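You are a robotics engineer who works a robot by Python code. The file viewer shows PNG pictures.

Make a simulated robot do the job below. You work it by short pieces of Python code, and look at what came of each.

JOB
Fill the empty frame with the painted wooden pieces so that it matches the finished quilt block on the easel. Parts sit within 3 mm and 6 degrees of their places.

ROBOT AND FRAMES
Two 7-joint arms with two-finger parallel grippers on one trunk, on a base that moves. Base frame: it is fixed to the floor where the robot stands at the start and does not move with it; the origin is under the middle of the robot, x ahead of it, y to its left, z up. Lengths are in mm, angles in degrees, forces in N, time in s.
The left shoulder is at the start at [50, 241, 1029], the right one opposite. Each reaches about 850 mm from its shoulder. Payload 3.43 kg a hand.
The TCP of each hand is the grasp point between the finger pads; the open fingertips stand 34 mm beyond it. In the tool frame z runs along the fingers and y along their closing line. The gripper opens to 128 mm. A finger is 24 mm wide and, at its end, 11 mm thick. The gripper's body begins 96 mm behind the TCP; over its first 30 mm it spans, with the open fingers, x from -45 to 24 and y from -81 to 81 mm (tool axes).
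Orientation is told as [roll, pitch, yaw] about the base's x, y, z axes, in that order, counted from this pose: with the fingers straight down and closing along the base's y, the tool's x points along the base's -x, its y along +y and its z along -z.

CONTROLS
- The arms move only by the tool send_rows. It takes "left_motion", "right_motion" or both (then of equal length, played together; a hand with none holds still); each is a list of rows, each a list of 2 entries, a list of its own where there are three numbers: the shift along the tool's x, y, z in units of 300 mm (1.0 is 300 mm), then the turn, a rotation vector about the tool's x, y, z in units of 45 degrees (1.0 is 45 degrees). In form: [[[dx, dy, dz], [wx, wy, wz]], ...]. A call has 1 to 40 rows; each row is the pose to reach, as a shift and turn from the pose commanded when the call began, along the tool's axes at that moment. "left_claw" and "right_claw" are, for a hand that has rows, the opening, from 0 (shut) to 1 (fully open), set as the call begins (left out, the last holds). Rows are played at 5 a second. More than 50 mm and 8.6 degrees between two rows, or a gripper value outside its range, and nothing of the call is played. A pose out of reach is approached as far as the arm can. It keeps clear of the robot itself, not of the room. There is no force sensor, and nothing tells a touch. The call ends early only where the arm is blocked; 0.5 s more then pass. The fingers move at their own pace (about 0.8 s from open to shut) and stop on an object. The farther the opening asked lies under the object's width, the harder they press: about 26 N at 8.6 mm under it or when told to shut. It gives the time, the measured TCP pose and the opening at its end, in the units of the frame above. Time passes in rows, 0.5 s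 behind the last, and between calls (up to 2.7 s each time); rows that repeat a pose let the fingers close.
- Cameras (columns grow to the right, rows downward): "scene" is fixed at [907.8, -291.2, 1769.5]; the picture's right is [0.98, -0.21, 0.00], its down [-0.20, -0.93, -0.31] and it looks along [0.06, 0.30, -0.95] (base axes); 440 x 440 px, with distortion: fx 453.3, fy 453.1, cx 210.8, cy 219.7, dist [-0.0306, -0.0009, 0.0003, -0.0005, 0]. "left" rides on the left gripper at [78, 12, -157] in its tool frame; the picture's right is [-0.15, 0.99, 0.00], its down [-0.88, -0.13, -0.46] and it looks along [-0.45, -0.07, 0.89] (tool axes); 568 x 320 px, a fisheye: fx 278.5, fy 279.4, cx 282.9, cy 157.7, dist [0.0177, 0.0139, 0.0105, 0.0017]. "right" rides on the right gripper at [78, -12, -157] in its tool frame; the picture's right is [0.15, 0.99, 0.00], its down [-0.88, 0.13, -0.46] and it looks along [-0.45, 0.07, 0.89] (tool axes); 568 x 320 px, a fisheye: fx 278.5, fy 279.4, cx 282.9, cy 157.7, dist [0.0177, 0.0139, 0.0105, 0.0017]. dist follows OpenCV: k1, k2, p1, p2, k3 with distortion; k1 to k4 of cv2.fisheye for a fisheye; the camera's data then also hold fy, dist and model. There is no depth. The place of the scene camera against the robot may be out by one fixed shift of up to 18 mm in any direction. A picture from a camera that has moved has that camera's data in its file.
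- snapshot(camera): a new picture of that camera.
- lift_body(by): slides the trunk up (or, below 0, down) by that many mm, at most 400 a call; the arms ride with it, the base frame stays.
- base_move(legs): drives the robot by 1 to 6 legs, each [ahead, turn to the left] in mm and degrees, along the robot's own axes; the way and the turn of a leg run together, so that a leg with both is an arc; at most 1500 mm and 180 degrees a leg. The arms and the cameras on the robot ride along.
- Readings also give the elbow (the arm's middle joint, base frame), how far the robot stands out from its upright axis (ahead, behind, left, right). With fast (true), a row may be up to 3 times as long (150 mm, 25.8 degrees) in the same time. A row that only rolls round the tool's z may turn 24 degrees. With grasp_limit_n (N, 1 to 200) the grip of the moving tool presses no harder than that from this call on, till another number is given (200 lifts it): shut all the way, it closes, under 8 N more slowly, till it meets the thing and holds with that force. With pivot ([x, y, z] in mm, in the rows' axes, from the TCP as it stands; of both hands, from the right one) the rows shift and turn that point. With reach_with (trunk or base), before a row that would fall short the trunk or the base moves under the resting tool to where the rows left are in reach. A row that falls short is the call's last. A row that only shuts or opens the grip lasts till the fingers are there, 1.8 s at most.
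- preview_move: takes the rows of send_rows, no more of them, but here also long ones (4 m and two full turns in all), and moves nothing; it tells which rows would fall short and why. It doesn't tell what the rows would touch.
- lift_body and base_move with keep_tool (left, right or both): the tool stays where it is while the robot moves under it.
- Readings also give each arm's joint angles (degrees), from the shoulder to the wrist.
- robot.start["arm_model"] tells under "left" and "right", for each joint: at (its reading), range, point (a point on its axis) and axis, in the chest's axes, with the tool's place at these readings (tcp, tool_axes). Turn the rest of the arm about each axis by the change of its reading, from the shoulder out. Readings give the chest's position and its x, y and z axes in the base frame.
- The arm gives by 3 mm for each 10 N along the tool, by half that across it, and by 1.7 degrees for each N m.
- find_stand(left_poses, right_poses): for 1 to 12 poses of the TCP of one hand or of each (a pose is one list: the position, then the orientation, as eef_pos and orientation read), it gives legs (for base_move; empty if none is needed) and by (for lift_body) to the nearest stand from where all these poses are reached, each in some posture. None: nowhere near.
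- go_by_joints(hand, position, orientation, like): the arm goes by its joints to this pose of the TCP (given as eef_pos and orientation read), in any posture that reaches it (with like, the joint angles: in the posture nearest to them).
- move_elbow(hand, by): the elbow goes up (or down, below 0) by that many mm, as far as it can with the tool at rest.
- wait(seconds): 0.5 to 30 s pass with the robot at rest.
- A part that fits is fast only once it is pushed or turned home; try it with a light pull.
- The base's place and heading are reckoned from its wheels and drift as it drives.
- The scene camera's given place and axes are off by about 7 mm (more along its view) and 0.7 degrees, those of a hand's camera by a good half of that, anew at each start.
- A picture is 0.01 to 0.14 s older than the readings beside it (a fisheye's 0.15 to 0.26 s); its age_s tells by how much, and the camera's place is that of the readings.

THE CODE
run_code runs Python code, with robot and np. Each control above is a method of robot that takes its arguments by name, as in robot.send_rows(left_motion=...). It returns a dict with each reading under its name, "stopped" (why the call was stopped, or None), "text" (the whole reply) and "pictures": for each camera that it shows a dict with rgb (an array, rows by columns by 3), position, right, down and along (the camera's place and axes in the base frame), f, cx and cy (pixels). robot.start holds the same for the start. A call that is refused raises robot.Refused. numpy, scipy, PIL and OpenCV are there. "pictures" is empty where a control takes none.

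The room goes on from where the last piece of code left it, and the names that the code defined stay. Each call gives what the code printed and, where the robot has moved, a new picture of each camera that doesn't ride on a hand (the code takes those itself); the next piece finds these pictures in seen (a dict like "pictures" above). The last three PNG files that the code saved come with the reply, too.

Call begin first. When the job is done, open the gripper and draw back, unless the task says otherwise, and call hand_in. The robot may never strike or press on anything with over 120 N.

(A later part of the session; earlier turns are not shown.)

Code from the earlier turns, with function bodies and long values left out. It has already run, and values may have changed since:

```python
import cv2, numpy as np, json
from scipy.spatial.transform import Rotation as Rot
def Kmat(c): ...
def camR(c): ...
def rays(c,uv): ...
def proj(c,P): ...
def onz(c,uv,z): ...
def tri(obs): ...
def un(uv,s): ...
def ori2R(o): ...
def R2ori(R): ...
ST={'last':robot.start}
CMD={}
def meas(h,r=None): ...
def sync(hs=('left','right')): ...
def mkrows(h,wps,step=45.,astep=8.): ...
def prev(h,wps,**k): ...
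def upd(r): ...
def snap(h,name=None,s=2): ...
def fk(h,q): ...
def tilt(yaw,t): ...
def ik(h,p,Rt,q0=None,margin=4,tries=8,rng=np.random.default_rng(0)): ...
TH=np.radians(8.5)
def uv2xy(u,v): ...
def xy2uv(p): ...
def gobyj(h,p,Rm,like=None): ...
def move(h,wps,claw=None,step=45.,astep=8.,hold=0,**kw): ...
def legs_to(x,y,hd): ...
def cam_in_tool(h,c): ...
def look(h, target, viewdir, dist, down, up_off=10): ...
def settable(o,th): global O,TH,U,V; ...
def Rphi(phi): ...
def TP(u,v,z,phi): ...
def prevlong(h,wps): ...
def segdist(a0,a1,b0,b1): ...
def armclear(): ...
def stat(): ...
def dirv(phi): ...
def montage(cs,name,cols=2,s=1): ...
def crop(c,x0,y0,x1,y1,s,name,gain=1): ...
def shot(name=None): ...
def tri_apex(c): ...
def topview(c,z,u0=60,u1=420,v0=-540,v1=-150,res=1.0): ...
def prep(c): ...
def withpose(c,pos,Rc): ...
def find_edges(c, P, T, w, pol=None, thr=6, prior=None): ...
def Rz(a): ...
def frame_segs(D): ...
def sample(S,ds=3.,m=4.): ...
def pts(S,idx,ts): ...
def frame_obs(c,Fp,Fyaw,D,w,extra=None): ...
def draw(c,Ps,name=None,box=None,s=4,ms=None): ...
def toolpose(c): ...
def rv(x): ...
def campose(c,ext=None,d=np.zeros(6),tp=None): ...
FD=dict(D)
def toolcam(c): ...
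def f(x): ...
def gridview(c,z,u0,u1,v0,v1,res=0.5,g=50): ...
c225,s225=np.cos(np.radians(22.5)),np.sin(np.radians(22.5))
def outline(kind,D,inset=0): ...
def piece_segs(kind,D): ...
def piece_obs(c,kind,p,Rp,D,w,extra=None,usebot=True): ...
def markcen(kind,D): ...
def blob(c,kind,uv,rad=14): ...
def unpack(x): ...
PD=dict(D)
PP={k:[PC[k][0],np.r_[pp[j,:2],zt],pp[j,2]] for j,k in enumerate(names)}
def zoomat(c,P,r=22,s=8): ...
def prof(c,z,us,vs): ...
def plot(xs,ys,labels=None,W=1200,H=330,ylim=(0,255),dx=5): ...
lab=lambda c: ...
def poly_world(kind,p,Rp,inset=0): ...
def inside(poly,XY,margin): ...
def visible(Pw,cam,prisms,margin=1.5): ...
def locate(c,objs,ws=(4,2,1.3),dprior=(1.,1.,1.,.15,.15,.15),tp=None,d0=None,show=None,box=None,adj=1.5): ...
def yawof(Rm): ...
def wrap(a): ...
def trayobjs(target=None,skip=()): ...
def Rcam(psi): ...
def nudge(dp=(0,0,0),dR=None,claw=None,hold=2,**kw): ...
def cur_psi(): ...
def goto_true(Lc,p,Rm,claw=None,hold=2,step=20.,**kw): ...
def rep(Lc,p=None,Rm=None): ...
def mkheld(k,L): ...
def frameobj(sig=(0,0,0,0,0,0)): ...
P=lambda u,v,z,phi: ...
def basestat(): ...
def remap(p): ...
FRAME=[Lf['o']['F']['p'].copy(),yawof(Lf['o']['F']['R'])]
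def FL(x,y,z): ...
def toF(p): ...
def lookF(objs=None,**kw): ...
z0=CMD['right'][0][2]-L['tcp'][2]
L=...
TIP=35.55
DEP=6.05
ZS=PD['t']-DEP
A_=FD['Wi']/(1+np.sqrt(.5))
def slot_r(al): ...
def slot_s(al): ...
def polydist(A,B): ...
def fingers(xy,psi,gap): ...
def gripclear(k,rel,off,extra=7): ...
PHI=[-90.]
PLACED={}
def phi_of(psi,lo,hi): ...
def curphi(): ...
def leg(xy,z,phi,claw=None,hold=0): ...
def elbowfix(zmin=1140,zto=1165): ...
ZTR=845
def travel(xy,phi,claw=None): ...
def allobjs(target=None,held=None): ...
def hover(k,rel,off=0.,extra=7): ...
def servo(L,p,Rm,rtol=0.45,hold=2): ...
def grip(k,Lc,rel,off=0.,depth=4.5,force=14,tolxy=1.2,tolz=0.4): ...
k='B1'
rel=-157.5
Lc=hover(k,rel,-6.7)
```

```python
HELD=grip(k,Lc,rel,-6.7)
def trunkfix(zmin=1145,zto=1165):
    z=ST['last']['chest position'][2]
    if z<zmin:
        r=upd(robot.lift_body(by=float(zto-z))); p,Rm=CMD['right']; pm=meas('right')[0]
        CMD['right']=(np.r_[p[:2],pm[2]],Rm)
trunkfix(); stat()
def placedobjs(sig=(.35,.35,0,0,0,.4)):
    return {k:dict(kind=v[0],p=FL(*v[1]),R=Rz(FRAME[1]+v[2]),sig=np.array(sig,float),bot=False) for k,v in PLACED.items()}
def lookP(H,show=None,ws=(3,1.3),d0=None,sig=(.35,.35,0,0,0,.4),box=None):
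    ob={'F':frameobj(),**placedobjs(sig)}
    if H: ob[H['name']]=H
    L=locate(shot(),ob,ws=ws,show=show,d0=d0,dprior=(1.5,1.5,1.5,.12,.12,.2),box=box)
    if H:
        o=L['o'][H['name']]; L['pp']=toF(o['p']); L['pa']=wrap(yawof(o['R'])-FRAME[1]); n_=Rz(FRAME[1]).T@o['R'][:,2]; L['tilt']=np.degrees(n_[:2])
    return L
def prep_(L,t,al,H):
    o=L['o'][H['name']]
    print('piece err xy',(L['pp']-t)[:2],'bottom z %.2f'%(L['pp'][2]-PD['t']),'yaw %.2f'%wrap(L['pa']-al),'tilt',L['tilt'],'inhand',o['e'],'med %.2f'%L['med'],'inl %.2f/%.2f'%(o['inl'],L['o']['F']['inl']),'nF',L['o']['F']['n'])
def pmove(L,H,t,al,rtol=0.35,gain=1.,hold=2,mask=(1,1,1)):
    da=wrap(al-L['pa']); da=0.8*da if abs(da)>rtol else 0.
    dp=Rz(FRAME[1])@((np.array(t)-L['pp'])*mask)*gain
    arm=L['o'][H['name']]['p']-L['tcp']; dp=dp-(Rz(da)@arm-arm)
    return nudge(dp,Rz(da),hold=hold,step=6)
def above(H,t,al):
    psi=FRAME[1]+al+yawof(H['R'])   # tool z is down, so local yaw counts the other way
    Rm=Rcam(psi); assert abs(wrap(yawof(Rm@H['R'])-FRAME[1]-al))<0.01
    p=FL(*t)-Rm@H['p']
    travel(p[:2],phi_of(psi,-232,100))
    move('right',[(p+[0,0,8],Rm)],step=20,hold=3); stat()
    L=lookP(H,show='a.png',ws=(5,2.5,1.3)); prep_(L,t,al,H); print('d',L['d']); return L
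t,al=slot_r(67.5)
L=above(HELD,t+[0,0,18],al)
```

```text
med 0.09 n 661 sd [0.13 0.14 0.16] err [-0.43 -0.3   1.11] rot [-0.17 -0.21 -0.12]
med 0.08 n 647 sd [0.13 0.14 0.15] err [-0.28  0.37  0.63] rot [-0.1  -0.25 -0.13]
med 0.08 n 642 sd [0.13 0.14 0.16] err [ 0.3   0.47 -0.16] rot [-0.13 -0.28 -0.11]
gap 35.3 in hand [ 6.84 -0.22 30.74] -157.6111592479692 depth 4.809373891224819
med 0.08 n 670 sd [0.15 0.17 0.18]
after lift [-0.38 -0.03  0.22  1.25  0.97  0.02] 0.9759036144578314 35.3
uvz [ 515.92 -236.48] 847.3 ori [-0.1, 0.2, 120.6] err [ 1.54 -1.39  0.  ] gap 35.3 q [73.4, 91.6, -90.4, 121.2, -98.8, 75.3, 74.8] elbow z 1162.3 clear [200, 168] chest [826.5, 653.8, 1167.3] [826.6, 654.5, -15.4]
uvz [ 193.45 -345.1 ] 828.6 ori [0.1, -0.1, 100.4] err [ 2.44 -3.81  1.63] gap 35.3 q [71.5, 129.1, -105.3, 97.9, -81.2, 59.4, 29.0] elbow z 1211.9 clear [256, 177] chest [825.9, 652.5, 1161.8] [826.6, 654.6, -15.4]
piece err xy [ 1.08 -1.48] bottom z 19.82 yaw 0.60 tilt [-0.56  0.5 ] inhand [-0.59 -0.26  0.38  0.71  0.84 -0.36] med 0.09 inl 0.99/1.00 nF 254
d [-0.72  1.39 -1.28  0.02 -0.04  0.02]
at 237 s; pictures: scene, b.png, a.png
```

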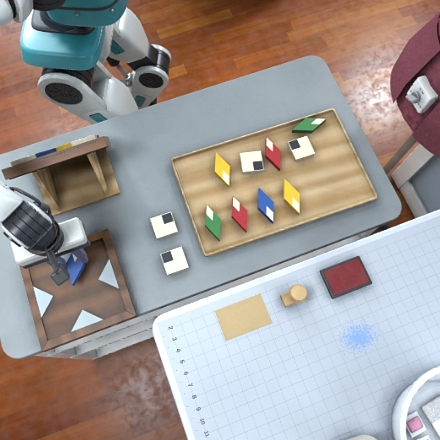

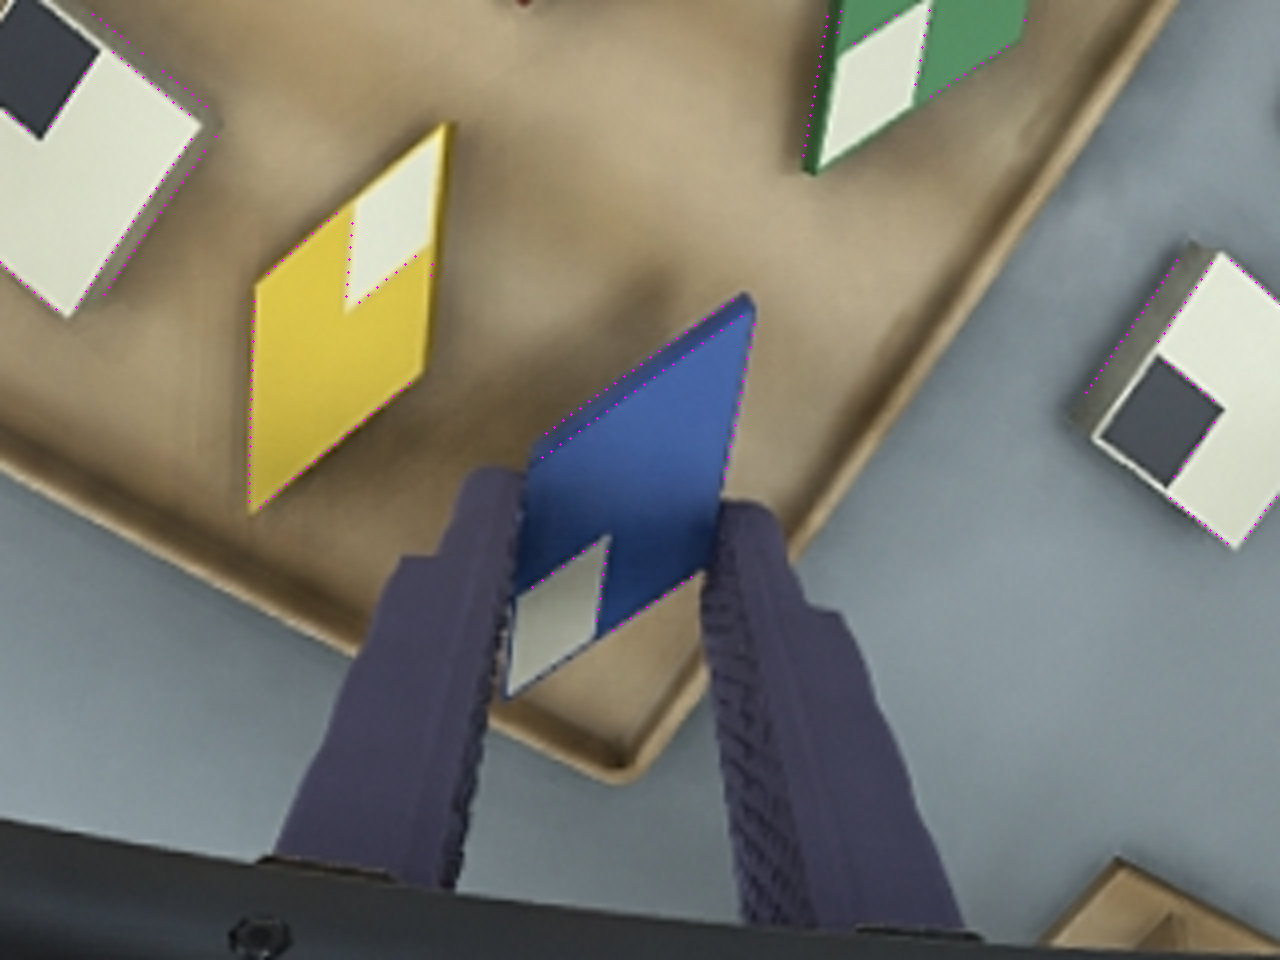

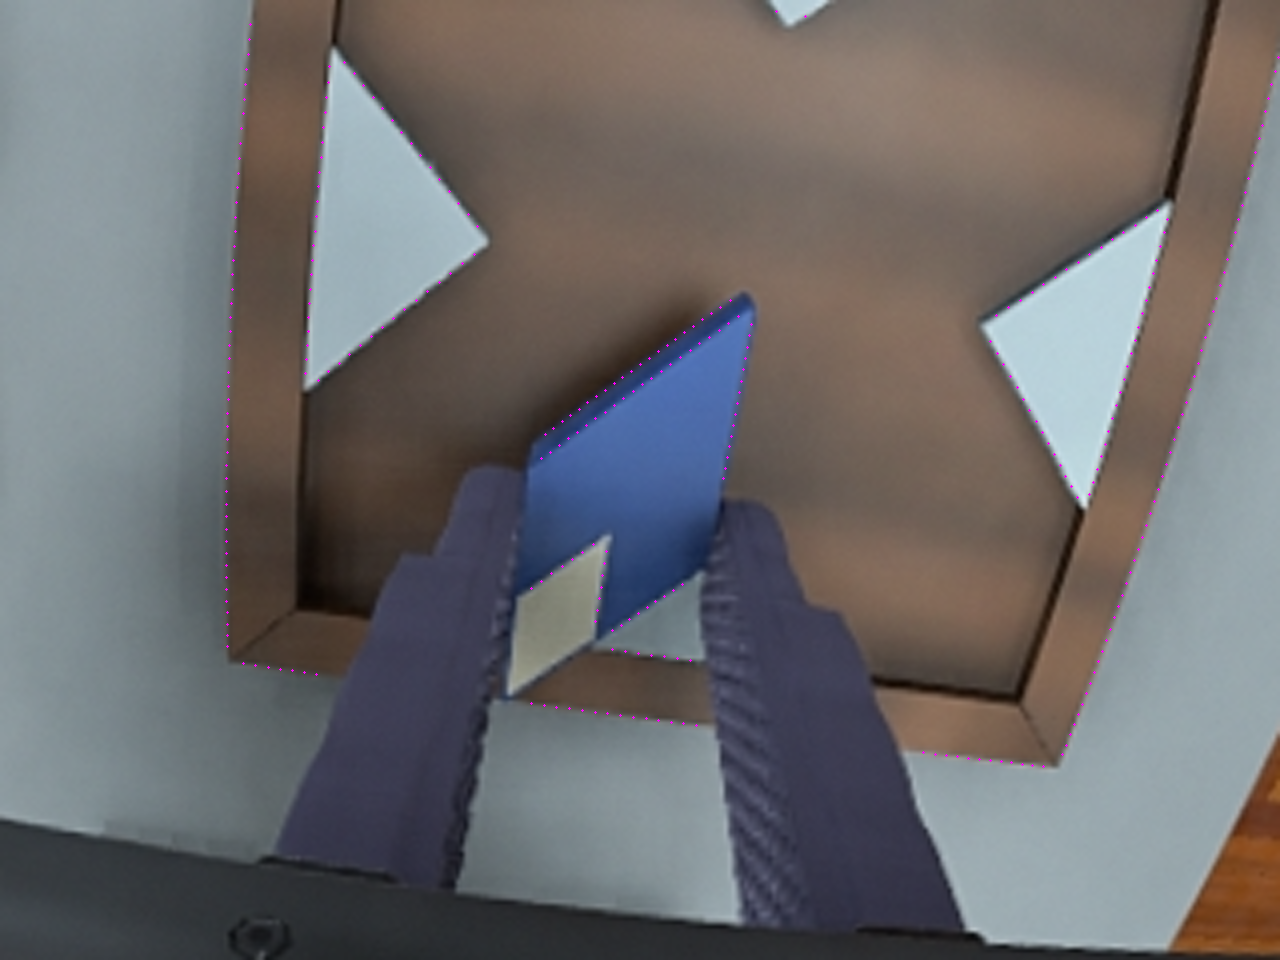

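```python
HELD['sig']=np.array([.5,.5,.12,.15,.15,.6]); HELD['bot']=False
H=HELD
L=lookP(H); prep_(L,t,al,H)
o_=np.array([1.0,-2.4,0])
pmove(L,H,t+o_+[0,0,DEP+3],al); L=lookP(H,d0=L['d']); prep_(L,t,al,H)
pmove(L,H,t+o_+[0,0,1.8],al); L=lookP(H,d0=L['d'],show='a.png'); prep_(L,t,al,H)
for i in range(4):
    pmove(L,H,t+[0,0,1.3],al); L=lookP(H,d0=L['d'],show='b.png'); prep_(L,t,al,H)
    if np.linalg.norm((L['pp']-t)[:2])<0.3 and abs(wrap(L['pa']-al))<0.4: break
```

```text
piece err xy [ 1.12 -1.57] bottom z 20.18 yaw 0.49 tilt [ 0.12 -0.3 ] inhand [-0.5  -0.3   0.03  0.03  0.04 -0.24] med 0.10 inl 0.97/1.00 nF 254
piece err xy [ 1.75 -1.56] bottom z 2.83 yaw 0.04 tilt [ 0.17 -0.36] inhand [-0.48 -0.29  0.02  0.02  0.03 -0.28] med 0.10 inl 0.98/1.00 nF 256
piece err xy [ 1.  -2.5] bottom z -4.48 yaw 0.05 tilt [ 0.15 -0.33] inhand [-0.46 -0.28  0.02  0.02  0.02 -0.31] med 0.09 inl 0.98/1.00 nF 262
piece err xy [-0.    0.44] bottom z -4.34 yaw 0.03 tilt [ 0.18 -0.32] inhand [-0.46 -0.29  0.02  0.02  0.03 -0.28] med 0.09 inl 0.98/1.00 nF 258
piece err xy [-0.51 -0.69] bottom z -5.40 yaw 0.01 tilt [ 0.14 -0.33] inhand [-0.46 -0.29  0.02  0.02  0.03 -0.28] med 0.09 inl 0.98/1.00 nF 258
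piece err xy [0.13 0.67] bottom z -5.11 yaw 0.06 tilt [ 0.14 -0.32] inhand [-0.47 -0.28  0.02  0.02  0.02 -0.31] med 0.09 inl 0.98/1.00 nF 256
piece err xy [-0.55 -0.27] bottom z -4.12 yaw 0.03 tilt [ 0.14 -0.34] inhand [-0.47 -0.29  0.02  0.02  0.02 -0.3 ] med 0.09 inl 0.98/1.00 nF 258
at 241 s; pictures: scene, a.png, b.png
```

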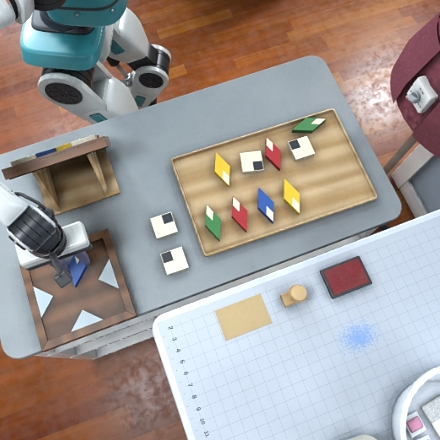

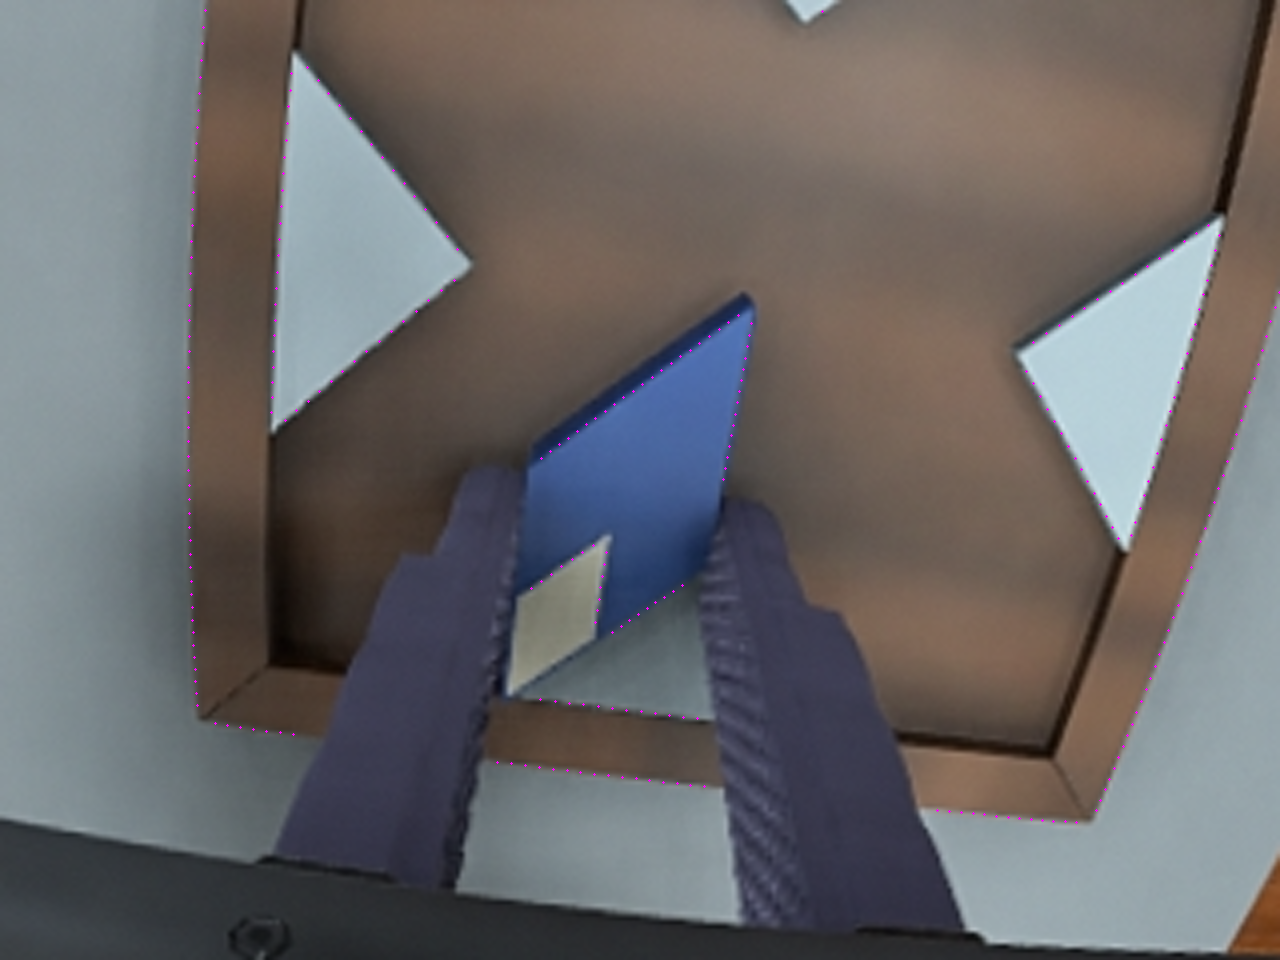

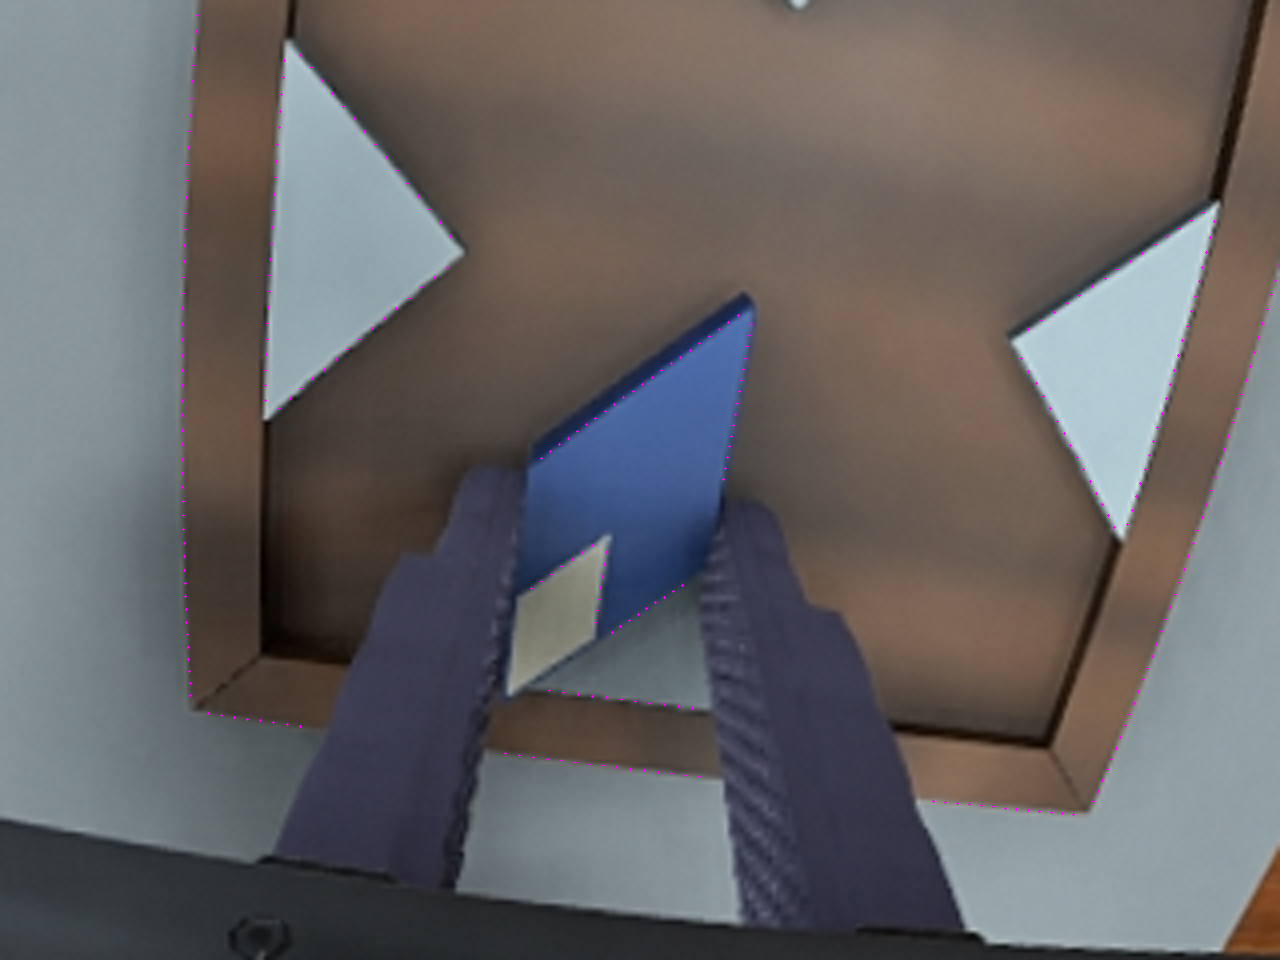

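```python
def dF(x,y,z,da=0,hold=2,**kw): return nudge(Rz(FRAME[1])@np.array([x,y,z],float),Rz(da),hold=hold,**kw)
dF(0.2,0.1,-1.3); L=lookP(H,d0=L['d']); prep_(L,t,al,H)
dF(0,0,-1.0); L=lookP(H,d0=L['d']); prep_(L,t,al,H)
dF(0,0,-0.8); L=lookP(H,d0=L['d']); prep_(L,t,al,H)
```

```text
piece err xy [ 0.84 -0.73] bottom z -5.35 yaw 0.09 tilt [ 0.13 -0.31] inhand [-0.46 -0.28  0.02  0.02  0.02 -0.31] med 0.09 inl 0.98/0.99 nF 259
piece err xy [ 0.5  -0.42] bottom z -5.58 yaw 0.01 tilt [ 0.18 -0.28] inhand [-0.46 -0.3   0.03  0.02  0.03 -0.28] med 0.09 inl 0.98/0.99 nF 259
piece err xy [ 0.51 -0.45] bottom z -5.65 yaw 0.03 tilt [ 0.17 -0.2 ] inhand [-0.46 -0.28  0.02  0.02  0.03 -0.3 ] med 0.08 inl 0.98/1.00 nF 259
at 244 s; pictures: scene
```

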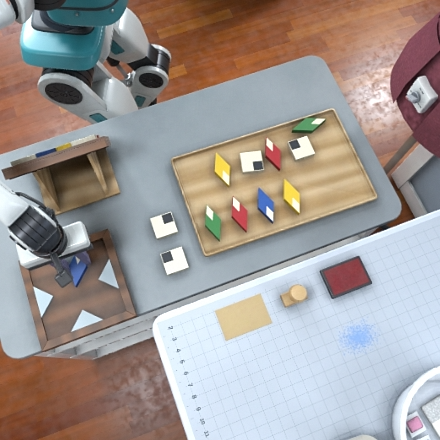

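```python
dF(-0.3,0.3,0.5); L=lookP(H,d0=L['d']); prep_(L,t,al,H)
if np.linalg.norm((L['pp']-t)[:2])>0.4:
    e=(L['pp']-t)[:2]; dF(-e[0]*.7,-e[1]*.7,0); L=lookP(H,d0=L['d']); prep_(L,t,al,H)
```

```text
piece err xy [ 0.56 -0.47] bottom z -5.67 yaw 0.03 tilt [ 0.16 -0.19] inhand [-0.46 -0.28  0.02  0.02  0.03 -0.3 ] med 0.09 inl 0.98/1.00 nF 258
piece err xy [ 0.41 -0.43] bottom z -5.70 yaw 0.09 tilt [ 0.03 -0.11] inhand [-0.45 -0.29  0.02  0.02  0.03 -0.29] med 0.09 inl 0.98/1.00 nF 258
at 245 s; pictures: scene
```

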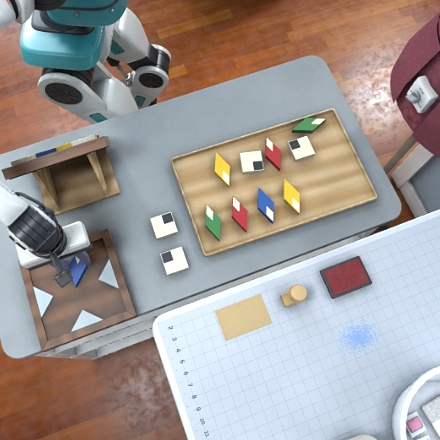

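```python
dF(0,0,1.1); L=lookP(H,d0=L['d']); prep_(L,t,al,H)
def release(H,L,extra=6,lift=30,show='a.png'):
    W=PD['w'] if H['kind']=='r' else PD['s']
    nudge(claw=(W+extra)/128,hold=5)
    PLACED[H['name']]=[H['kind'],np.r_[L['pp'][:2],ZS],L['pa']]
    nudge((0,0,lift),step=8,hold=3)
    return survey(show)
SLOT={}
def survey(show='a.png',ws=(3,1.3),update=True,box=None,sig=(.6,.6,0,0,0,.8)):
    L=lookP(None,show=show,sig=sig,ws=ws,box=box); print('med %.2f'%L['med'],'F n',L['o']['F']['n'],'inl %.2f'%L['o']['F']['inl'],'d',L['d'])
    for k,v in PLACED.items():
        o=L['o'][k]; p=toF(o['p']); a=yawof(o['R'])-FRAME[1]; t,al=SLOT[k]
        print(k,'err',(p-t)[:2],'yaw %.2f'%wrap(a-al),'n',o['n'],'inl %.2f'%o['inl'],'sd',o['sd'][[0,1,5]])
        if update and o['n']>20 and o['inl']>0.7: PLACED[k]=[v[0],np.r_[p[:2],ZS],a]
    return L
SLOT['B1']=(t,al)
```

```text
piece err xy [-0.52  0.03] bottom z -5.00 yaw 0.05 tilt [ 0.15 -0.3 ] inhand [-0.47 -0.29  0.03  0.02  0.03 -0.3 ] med 0.08 inl 0.98/1.00 nF 258
at 246 s; pictures: scene
```

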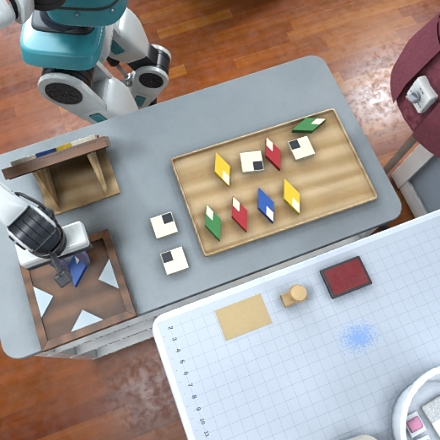

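```python
L=release(H,L)
```

```text
med 0.10 F n 258 inl 1.00 d [ 0.25  0.49 -0.7   0.06  0.   -0.05]
B1 err [-0.62 -0.02] yaw 0.22 n 78 inl 1.00 sd [0.09 0.12 0.15]
at 249 s; pictures: scene, a.png
```

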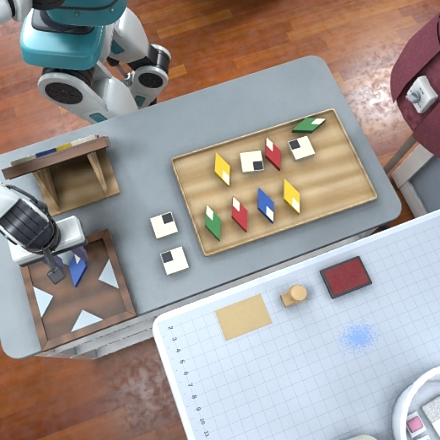

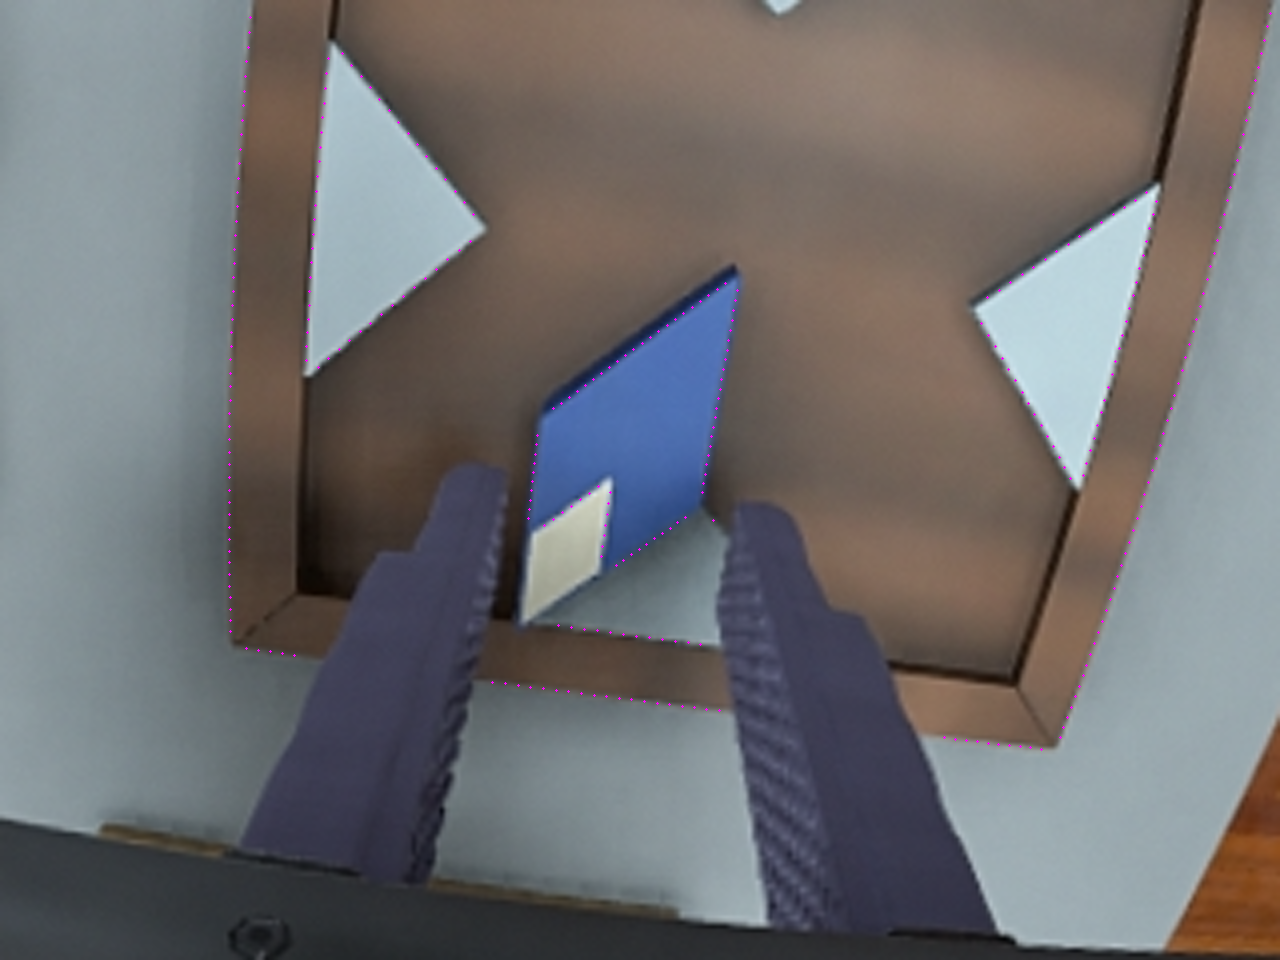

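```python
def fetch(k,rel,off,depth=4.5,**kw):
    Lc=hover(k,rel,off); H=grip(k,Lc,rel,off,depth=depth,**kw)
    H['sig']=np.array([.5,.5,.12,.15,.15,.6]); H['bot']=False
    trunkfix(); return H
H=fetch('Y1',-157.5,-6.7)
t,al=slot_r(112.5); SLOT['Y1']=(t,al)
L=above(H,t+[0,0,18],al)
```

```text
uvz [ 586.86 -252.64] 808.9 ori [-0.1, -0.1, -58.9] err [ 1.48 -2.29  1.71] gap 42.5 q [69.7, 76.3, -88.9, 106.5, -100.2, 73.5, -104.7] elbow z 1132.9 clear [175, 164] chest [825.4, 653.2, 1163.6] [826.6, 654.6, -15.4]
med 0.09 n 769 sd [0.17 0.15 0.15]
[ 1.43  0.29 -1.82  0.21  0.04  0.02] [ 0.14  0.32  0.    0.    0.   -0.15] 0.95
med 0.10 n 730 sd [0.16 0.15 0.14] err [0.39 0.23 1.25] rot [0.15 0.09 0.14]
med 0.11 n 703 sd [0.16 0.14 0.14] err [-0.28 -0.82 -1.06] rot [0.21 0.16 0.16]
med 0.10 n 700 sd [0.16 0.15 0.14] err [-0.08  0.4  -0.05] rot [0.17 0.13 0.14]
gap 35.2 in hand [ 6.29 -0.3  31.01] -157.3894041323743 depth 4.542546396807175
med 0.10 n 783 sd [0.17 0.16 0.16]
after lift [-0.04 -0.02 -0.01  0.44 -0.07  0.11] 0.9523809523809523 35.2
uvz [ 150.16 -346.38] 827.6 ori [-0.1, 0.3, 145.6] err [ 0.23 -3.2   0.37] gap 35.2 q [73.9, 131.4, -108.3, 92.5, -79.1, 59.4, -24.5] elbow z 1213.9 clear [260, 176] chest [825.1, 653.4, 1166.9] [826.6, 654.6, -15.4]
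piece err xy [ 0.48 -2.48] bottom z 20.47 yaw 0.19 tilt [-0.18  0.02] inhand [-0.01 -0.07  0.01  0.02  0.01 -0.05] med 0.08 inl 0.96/1.00 nF 260
d [ 0.86  0.1  -0.22 -0.05 -0.01 -0.08]
at 269 s; pictures: scene, b.png, a.png
```

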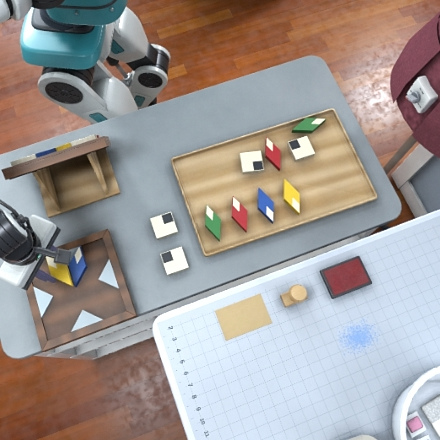

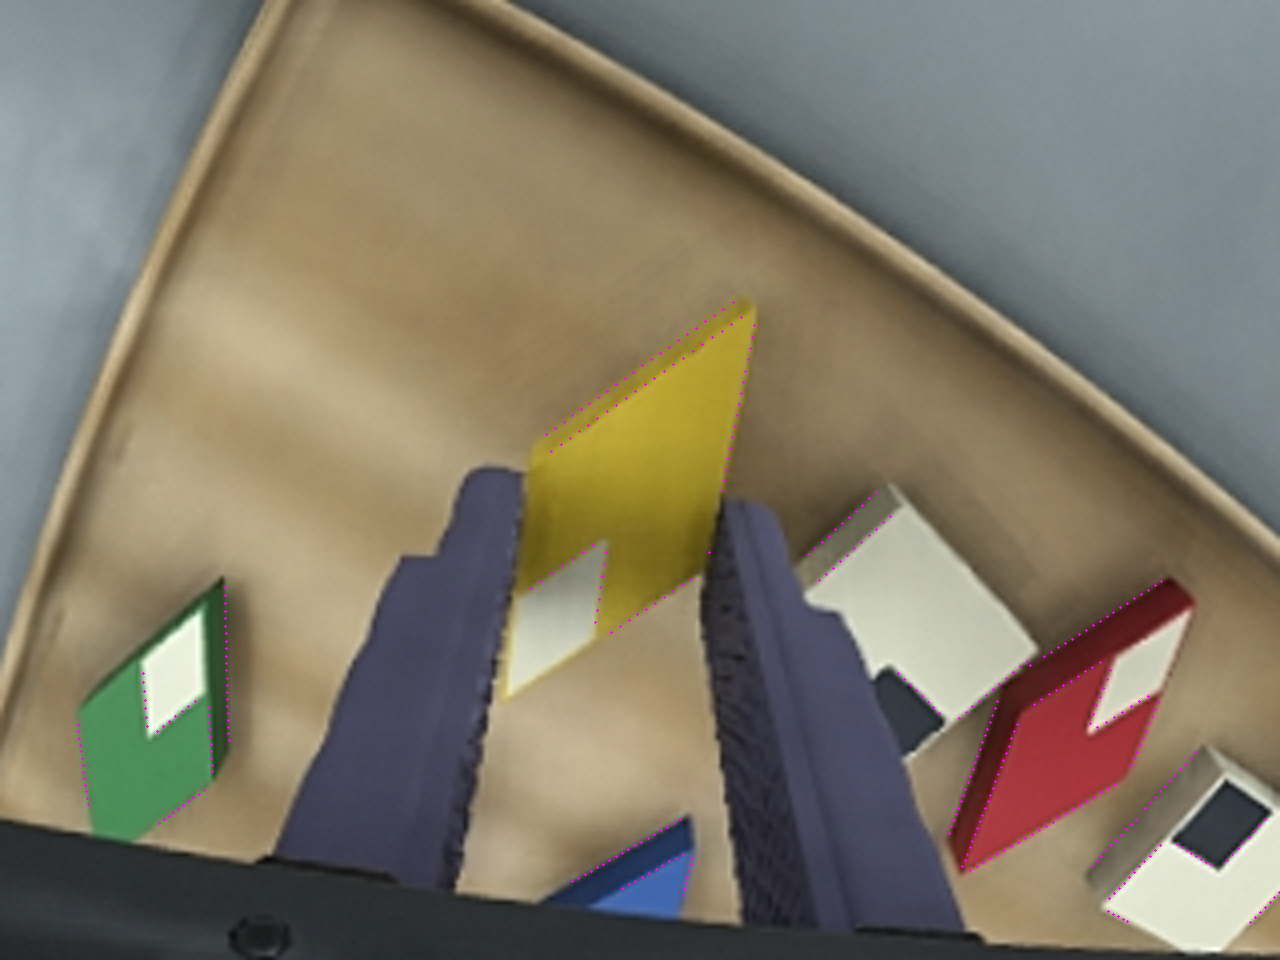

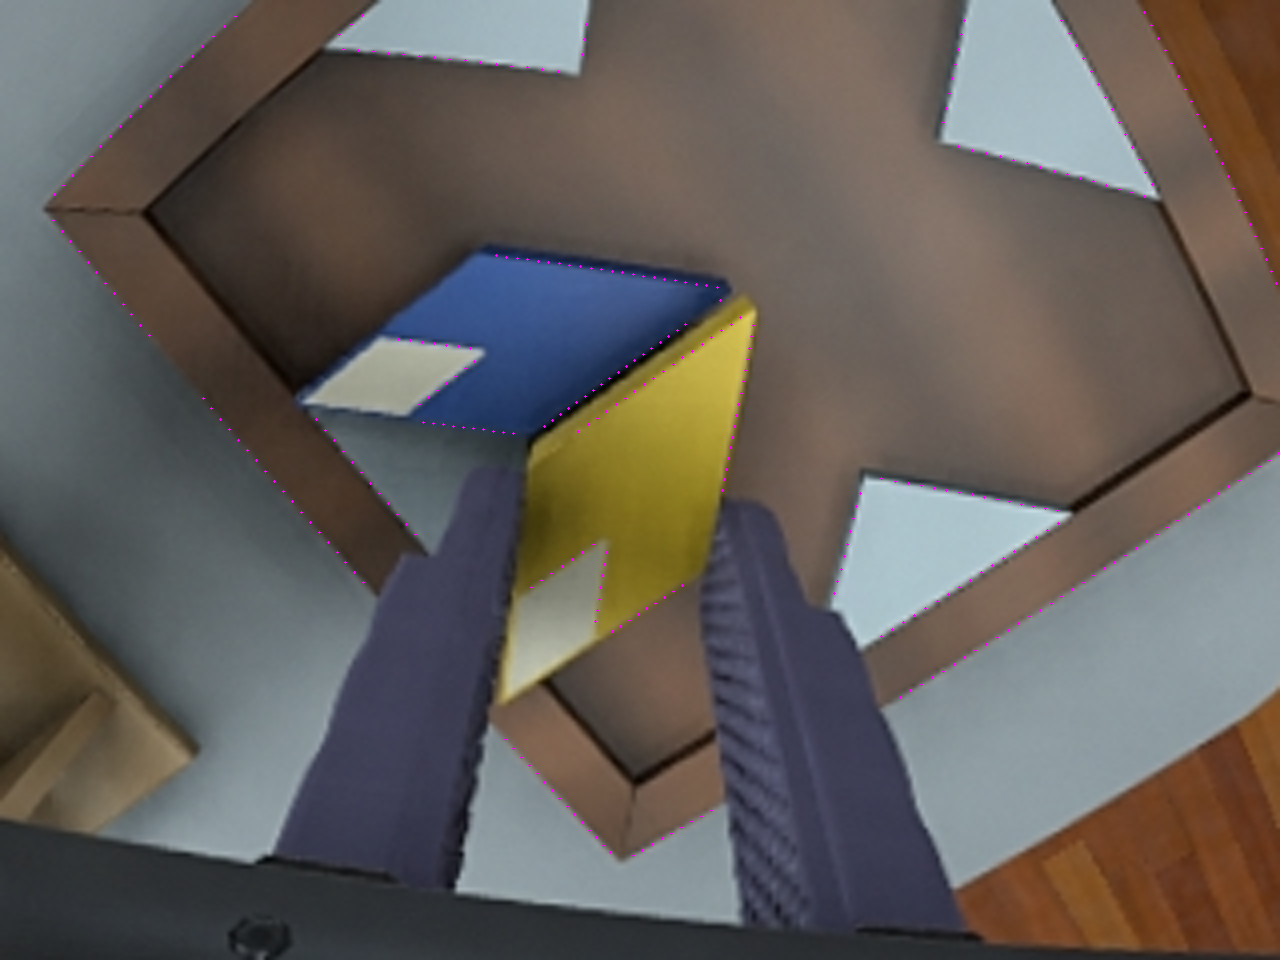

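```python
def v3(a): return np.r_[dirv(a),0.]
def step(L,H,tt,al,show=None,**kw):
    pmove(L,H,tt,al,**kw); L=lookP(H,d0=L['d'],show=show); prep_(L,*SLOT[H['name']],H); return L
def zb(b): return np.array([0,0,b+DEP])     # offset that puts the piece's bottom at height b above the rim
def notch(L,H,t,al):
    e1,n1=v3(al-22.5),v3(al+67.5); o_=2.4*n1-1.3*e1
    for i in range(3):
        L=step(L,H,t+o_+zb(11.5),al,gain=1 if i==0 else .6,rtol=.3)
        if np.linalg.norm((L['pp']-t-o_)[:2])<0.8 and abs(wrap(L['pa']-al))<.5: break
    L=step(L,H,t+o_+zb(2.5),al,rtol=.5)
    assert np.linalg.norm((L['pp']-t-o_)[:2])<1.3
    L=step(L,H,t+o_+zb(-4.2),al,rtol=.5,mask=(.5,.5,1))
    assert L['pp'][2]-PD['t']<-3
    L=step(L,H,t+o_*.35+zb(-4.6),al,rtol=.5)
    for i in range(3):
        e=L['pp']-t
        if np.linalg.norm(e[:2])<0.4: break
        L=step(L,H,t+zb(-4.8),al,rtol=.5,gain=.8 if e@o_>0 else .35,mask=(1,1,0.3),show='a.png')
    return L
L=notch(L,H,t,al)
for kk in PLACED: print(kk,L['o'][kk]['e'])
```

```text
piece err xy [-1.37 -0.64] bottom z 10.86 yaw 0.22 tilt [-0.12  0.01] inhand [-0.05 -0.06  0.01  0.02  0.01 -0.07] med 0.09 inl 0.95/1.00 nF 256
piece err xy [-2.12 -1.46] bottom z 11.01 yaw 0.21 tilt [-0.14 -0.02] inhand [-0.04 -0.06  0.01  0.02  0.01 -0.09] med 0.09 inl 0.95/1.00 nF 257
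piece err xy [-2.93 -0.95] bottom z 3.20 yaw 0.27 tilt [-0.14 -0.04] inhand [-0.08 -0.05  0.01  0.02  0.01 -0.1 ] med 0.08 inl 1.00/1.00 nF 254
piece err xy [-2.62 -0.85] bottom z -4.34 yaw 0.26 tilt [-0.12 -0.02] inhand [-0.1  -0.04  0.01  0.02  0.01 -0.11] med 0.08 inl 1.00/0.99 nF 246
piece err xy [-0.38 -0.6 ] bottom z -4.96 yaw 0.24 tilt [-0.09 -0.01] inhand [-0.07 -0.05  0.01  0.02  0.01 -0.09] med 0.08 inl 1.00/1.00 nF 246
piece err xy [0.1  0.23] bottom z -5.00 yaw 0.27 tilt [-0.13 -0.  ] inhand [-0.07 -0.04  0.01  0.02  0.01 -0.11] med 0.09 inl 1.00/1.00 nF 244
B1 [0.29 0.02 0.   0.   0.   0.14]
at 274 s; pictures: scene, a.png
```

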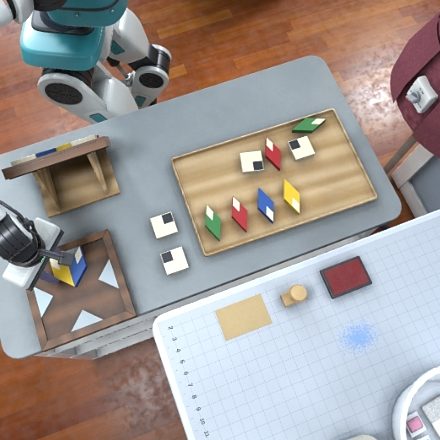

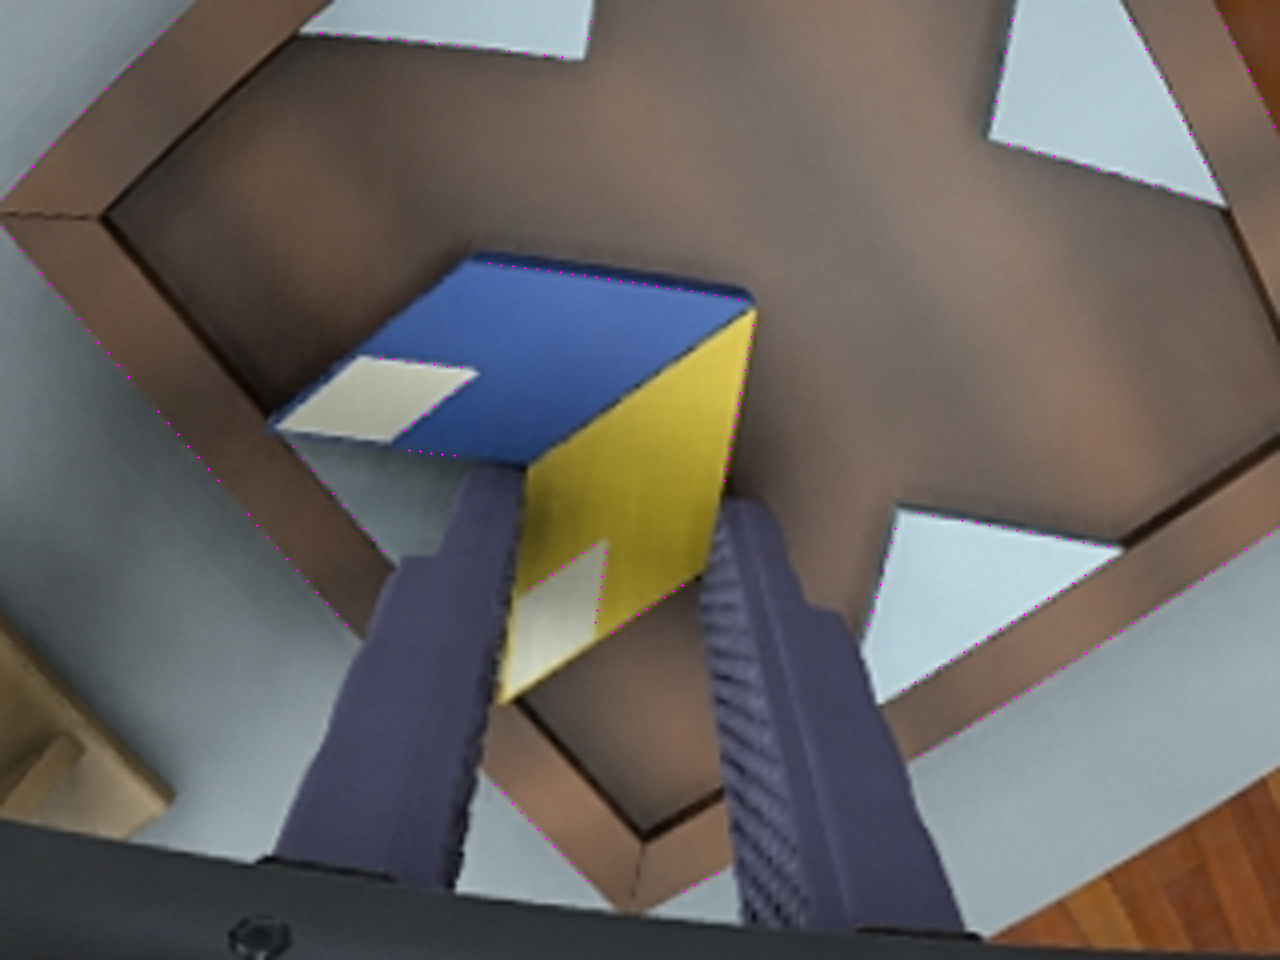

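```python
L=release(H,L,show='c.png')
H=fetch('G2',-157.5,-6.9)
t,al=slot_r(157.5); SLOT['G2']=(t,al)
L=above(H,t+[0,0,18],al)
```

```text
med 0.09 F n 261 inl 1.00 d [-0.13  0.13 -0.33 -0.07 -0.06 -0.06]
B1 err [-0.36 -0.14] yaw 0.21 n 24 inl 1.00 sd [0.17 0.2  0.5 ]
Y1 err [-0.32  0.5 ] yaw 0.23 n 56 inl 1.00 sd [0.14 0.14 0.19]
uvz [ 510.38 -358.48] 807.3 ori [0.0, 0.0, 121.4] err [ 0.72 -3.02  0.11] gap 42.5 q [64.1, 86.2, -84.6, 93.1, -93.0, 69.7, 50.7] elbow z 1149.4 clear [189, 188] chest [825.3, 653.0, 1165.7] [826.6, 654.5, -15.4]
med 0.10 n 860 sd [0.16 0.14 0.14]
[ 0.78 -0.19 -0.92 -0.01 -0.08  0.11] [0.3  0.64 0.   0.   0.   0.11] 0.9
med 0.10 n 824 sd [0.15 0.13 0.13] err [0.07 0.16 1.  ] rot [-0.05 -0.15  0.3 ]
med 0.10 n 842 sd [0.14 0.13 0.13] err [-0.13 -0.06 -1.04] rot [-0.02 -0.14  0.23]
med 0.10 n 831 sd [0.15 0.13 0.13] err [ 0.53 -0.28 -0.22] rot [-0.04 -0.18  0.23]
gap 35.8 in hand [ 6.04 -0.65 30.96] -157.7993493489672 depth 4.594515010280109
med 0.09 n 863 sd [0.16 0.14 0.15]
after lift [0.21 0.44 0.29 1.01 0.7  0.34] 0.9512195121951219 35.8
uvz [ 125.47 -375.81] 825.7 ori [0.0, 0.0, -170.3] err [ 2.86 -1.48 -1.48] gap 35.8 q [76.6, 127.7, -109.9, 81.6, -75.9, 61.6, -76.3] elbow z 1202.3 clear [244, 182] chest [825.9, 653.1, 1166.2] [826.6, 654.5, -15.4]
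piece err xy [ 2.2  -0.69] bottom z 18.02 yaw -0.18 tilt [0.09 0.13] inhand [0.42 0.26 0.   0.01 0.   0.02] med 0.09 inl 0.93/0.96 nF 223
d [-0.55  0.96 -0.63 -0.05 -0.05  0.02]
at 294 s; pictures: scene, c.png, b.png, a.png
```

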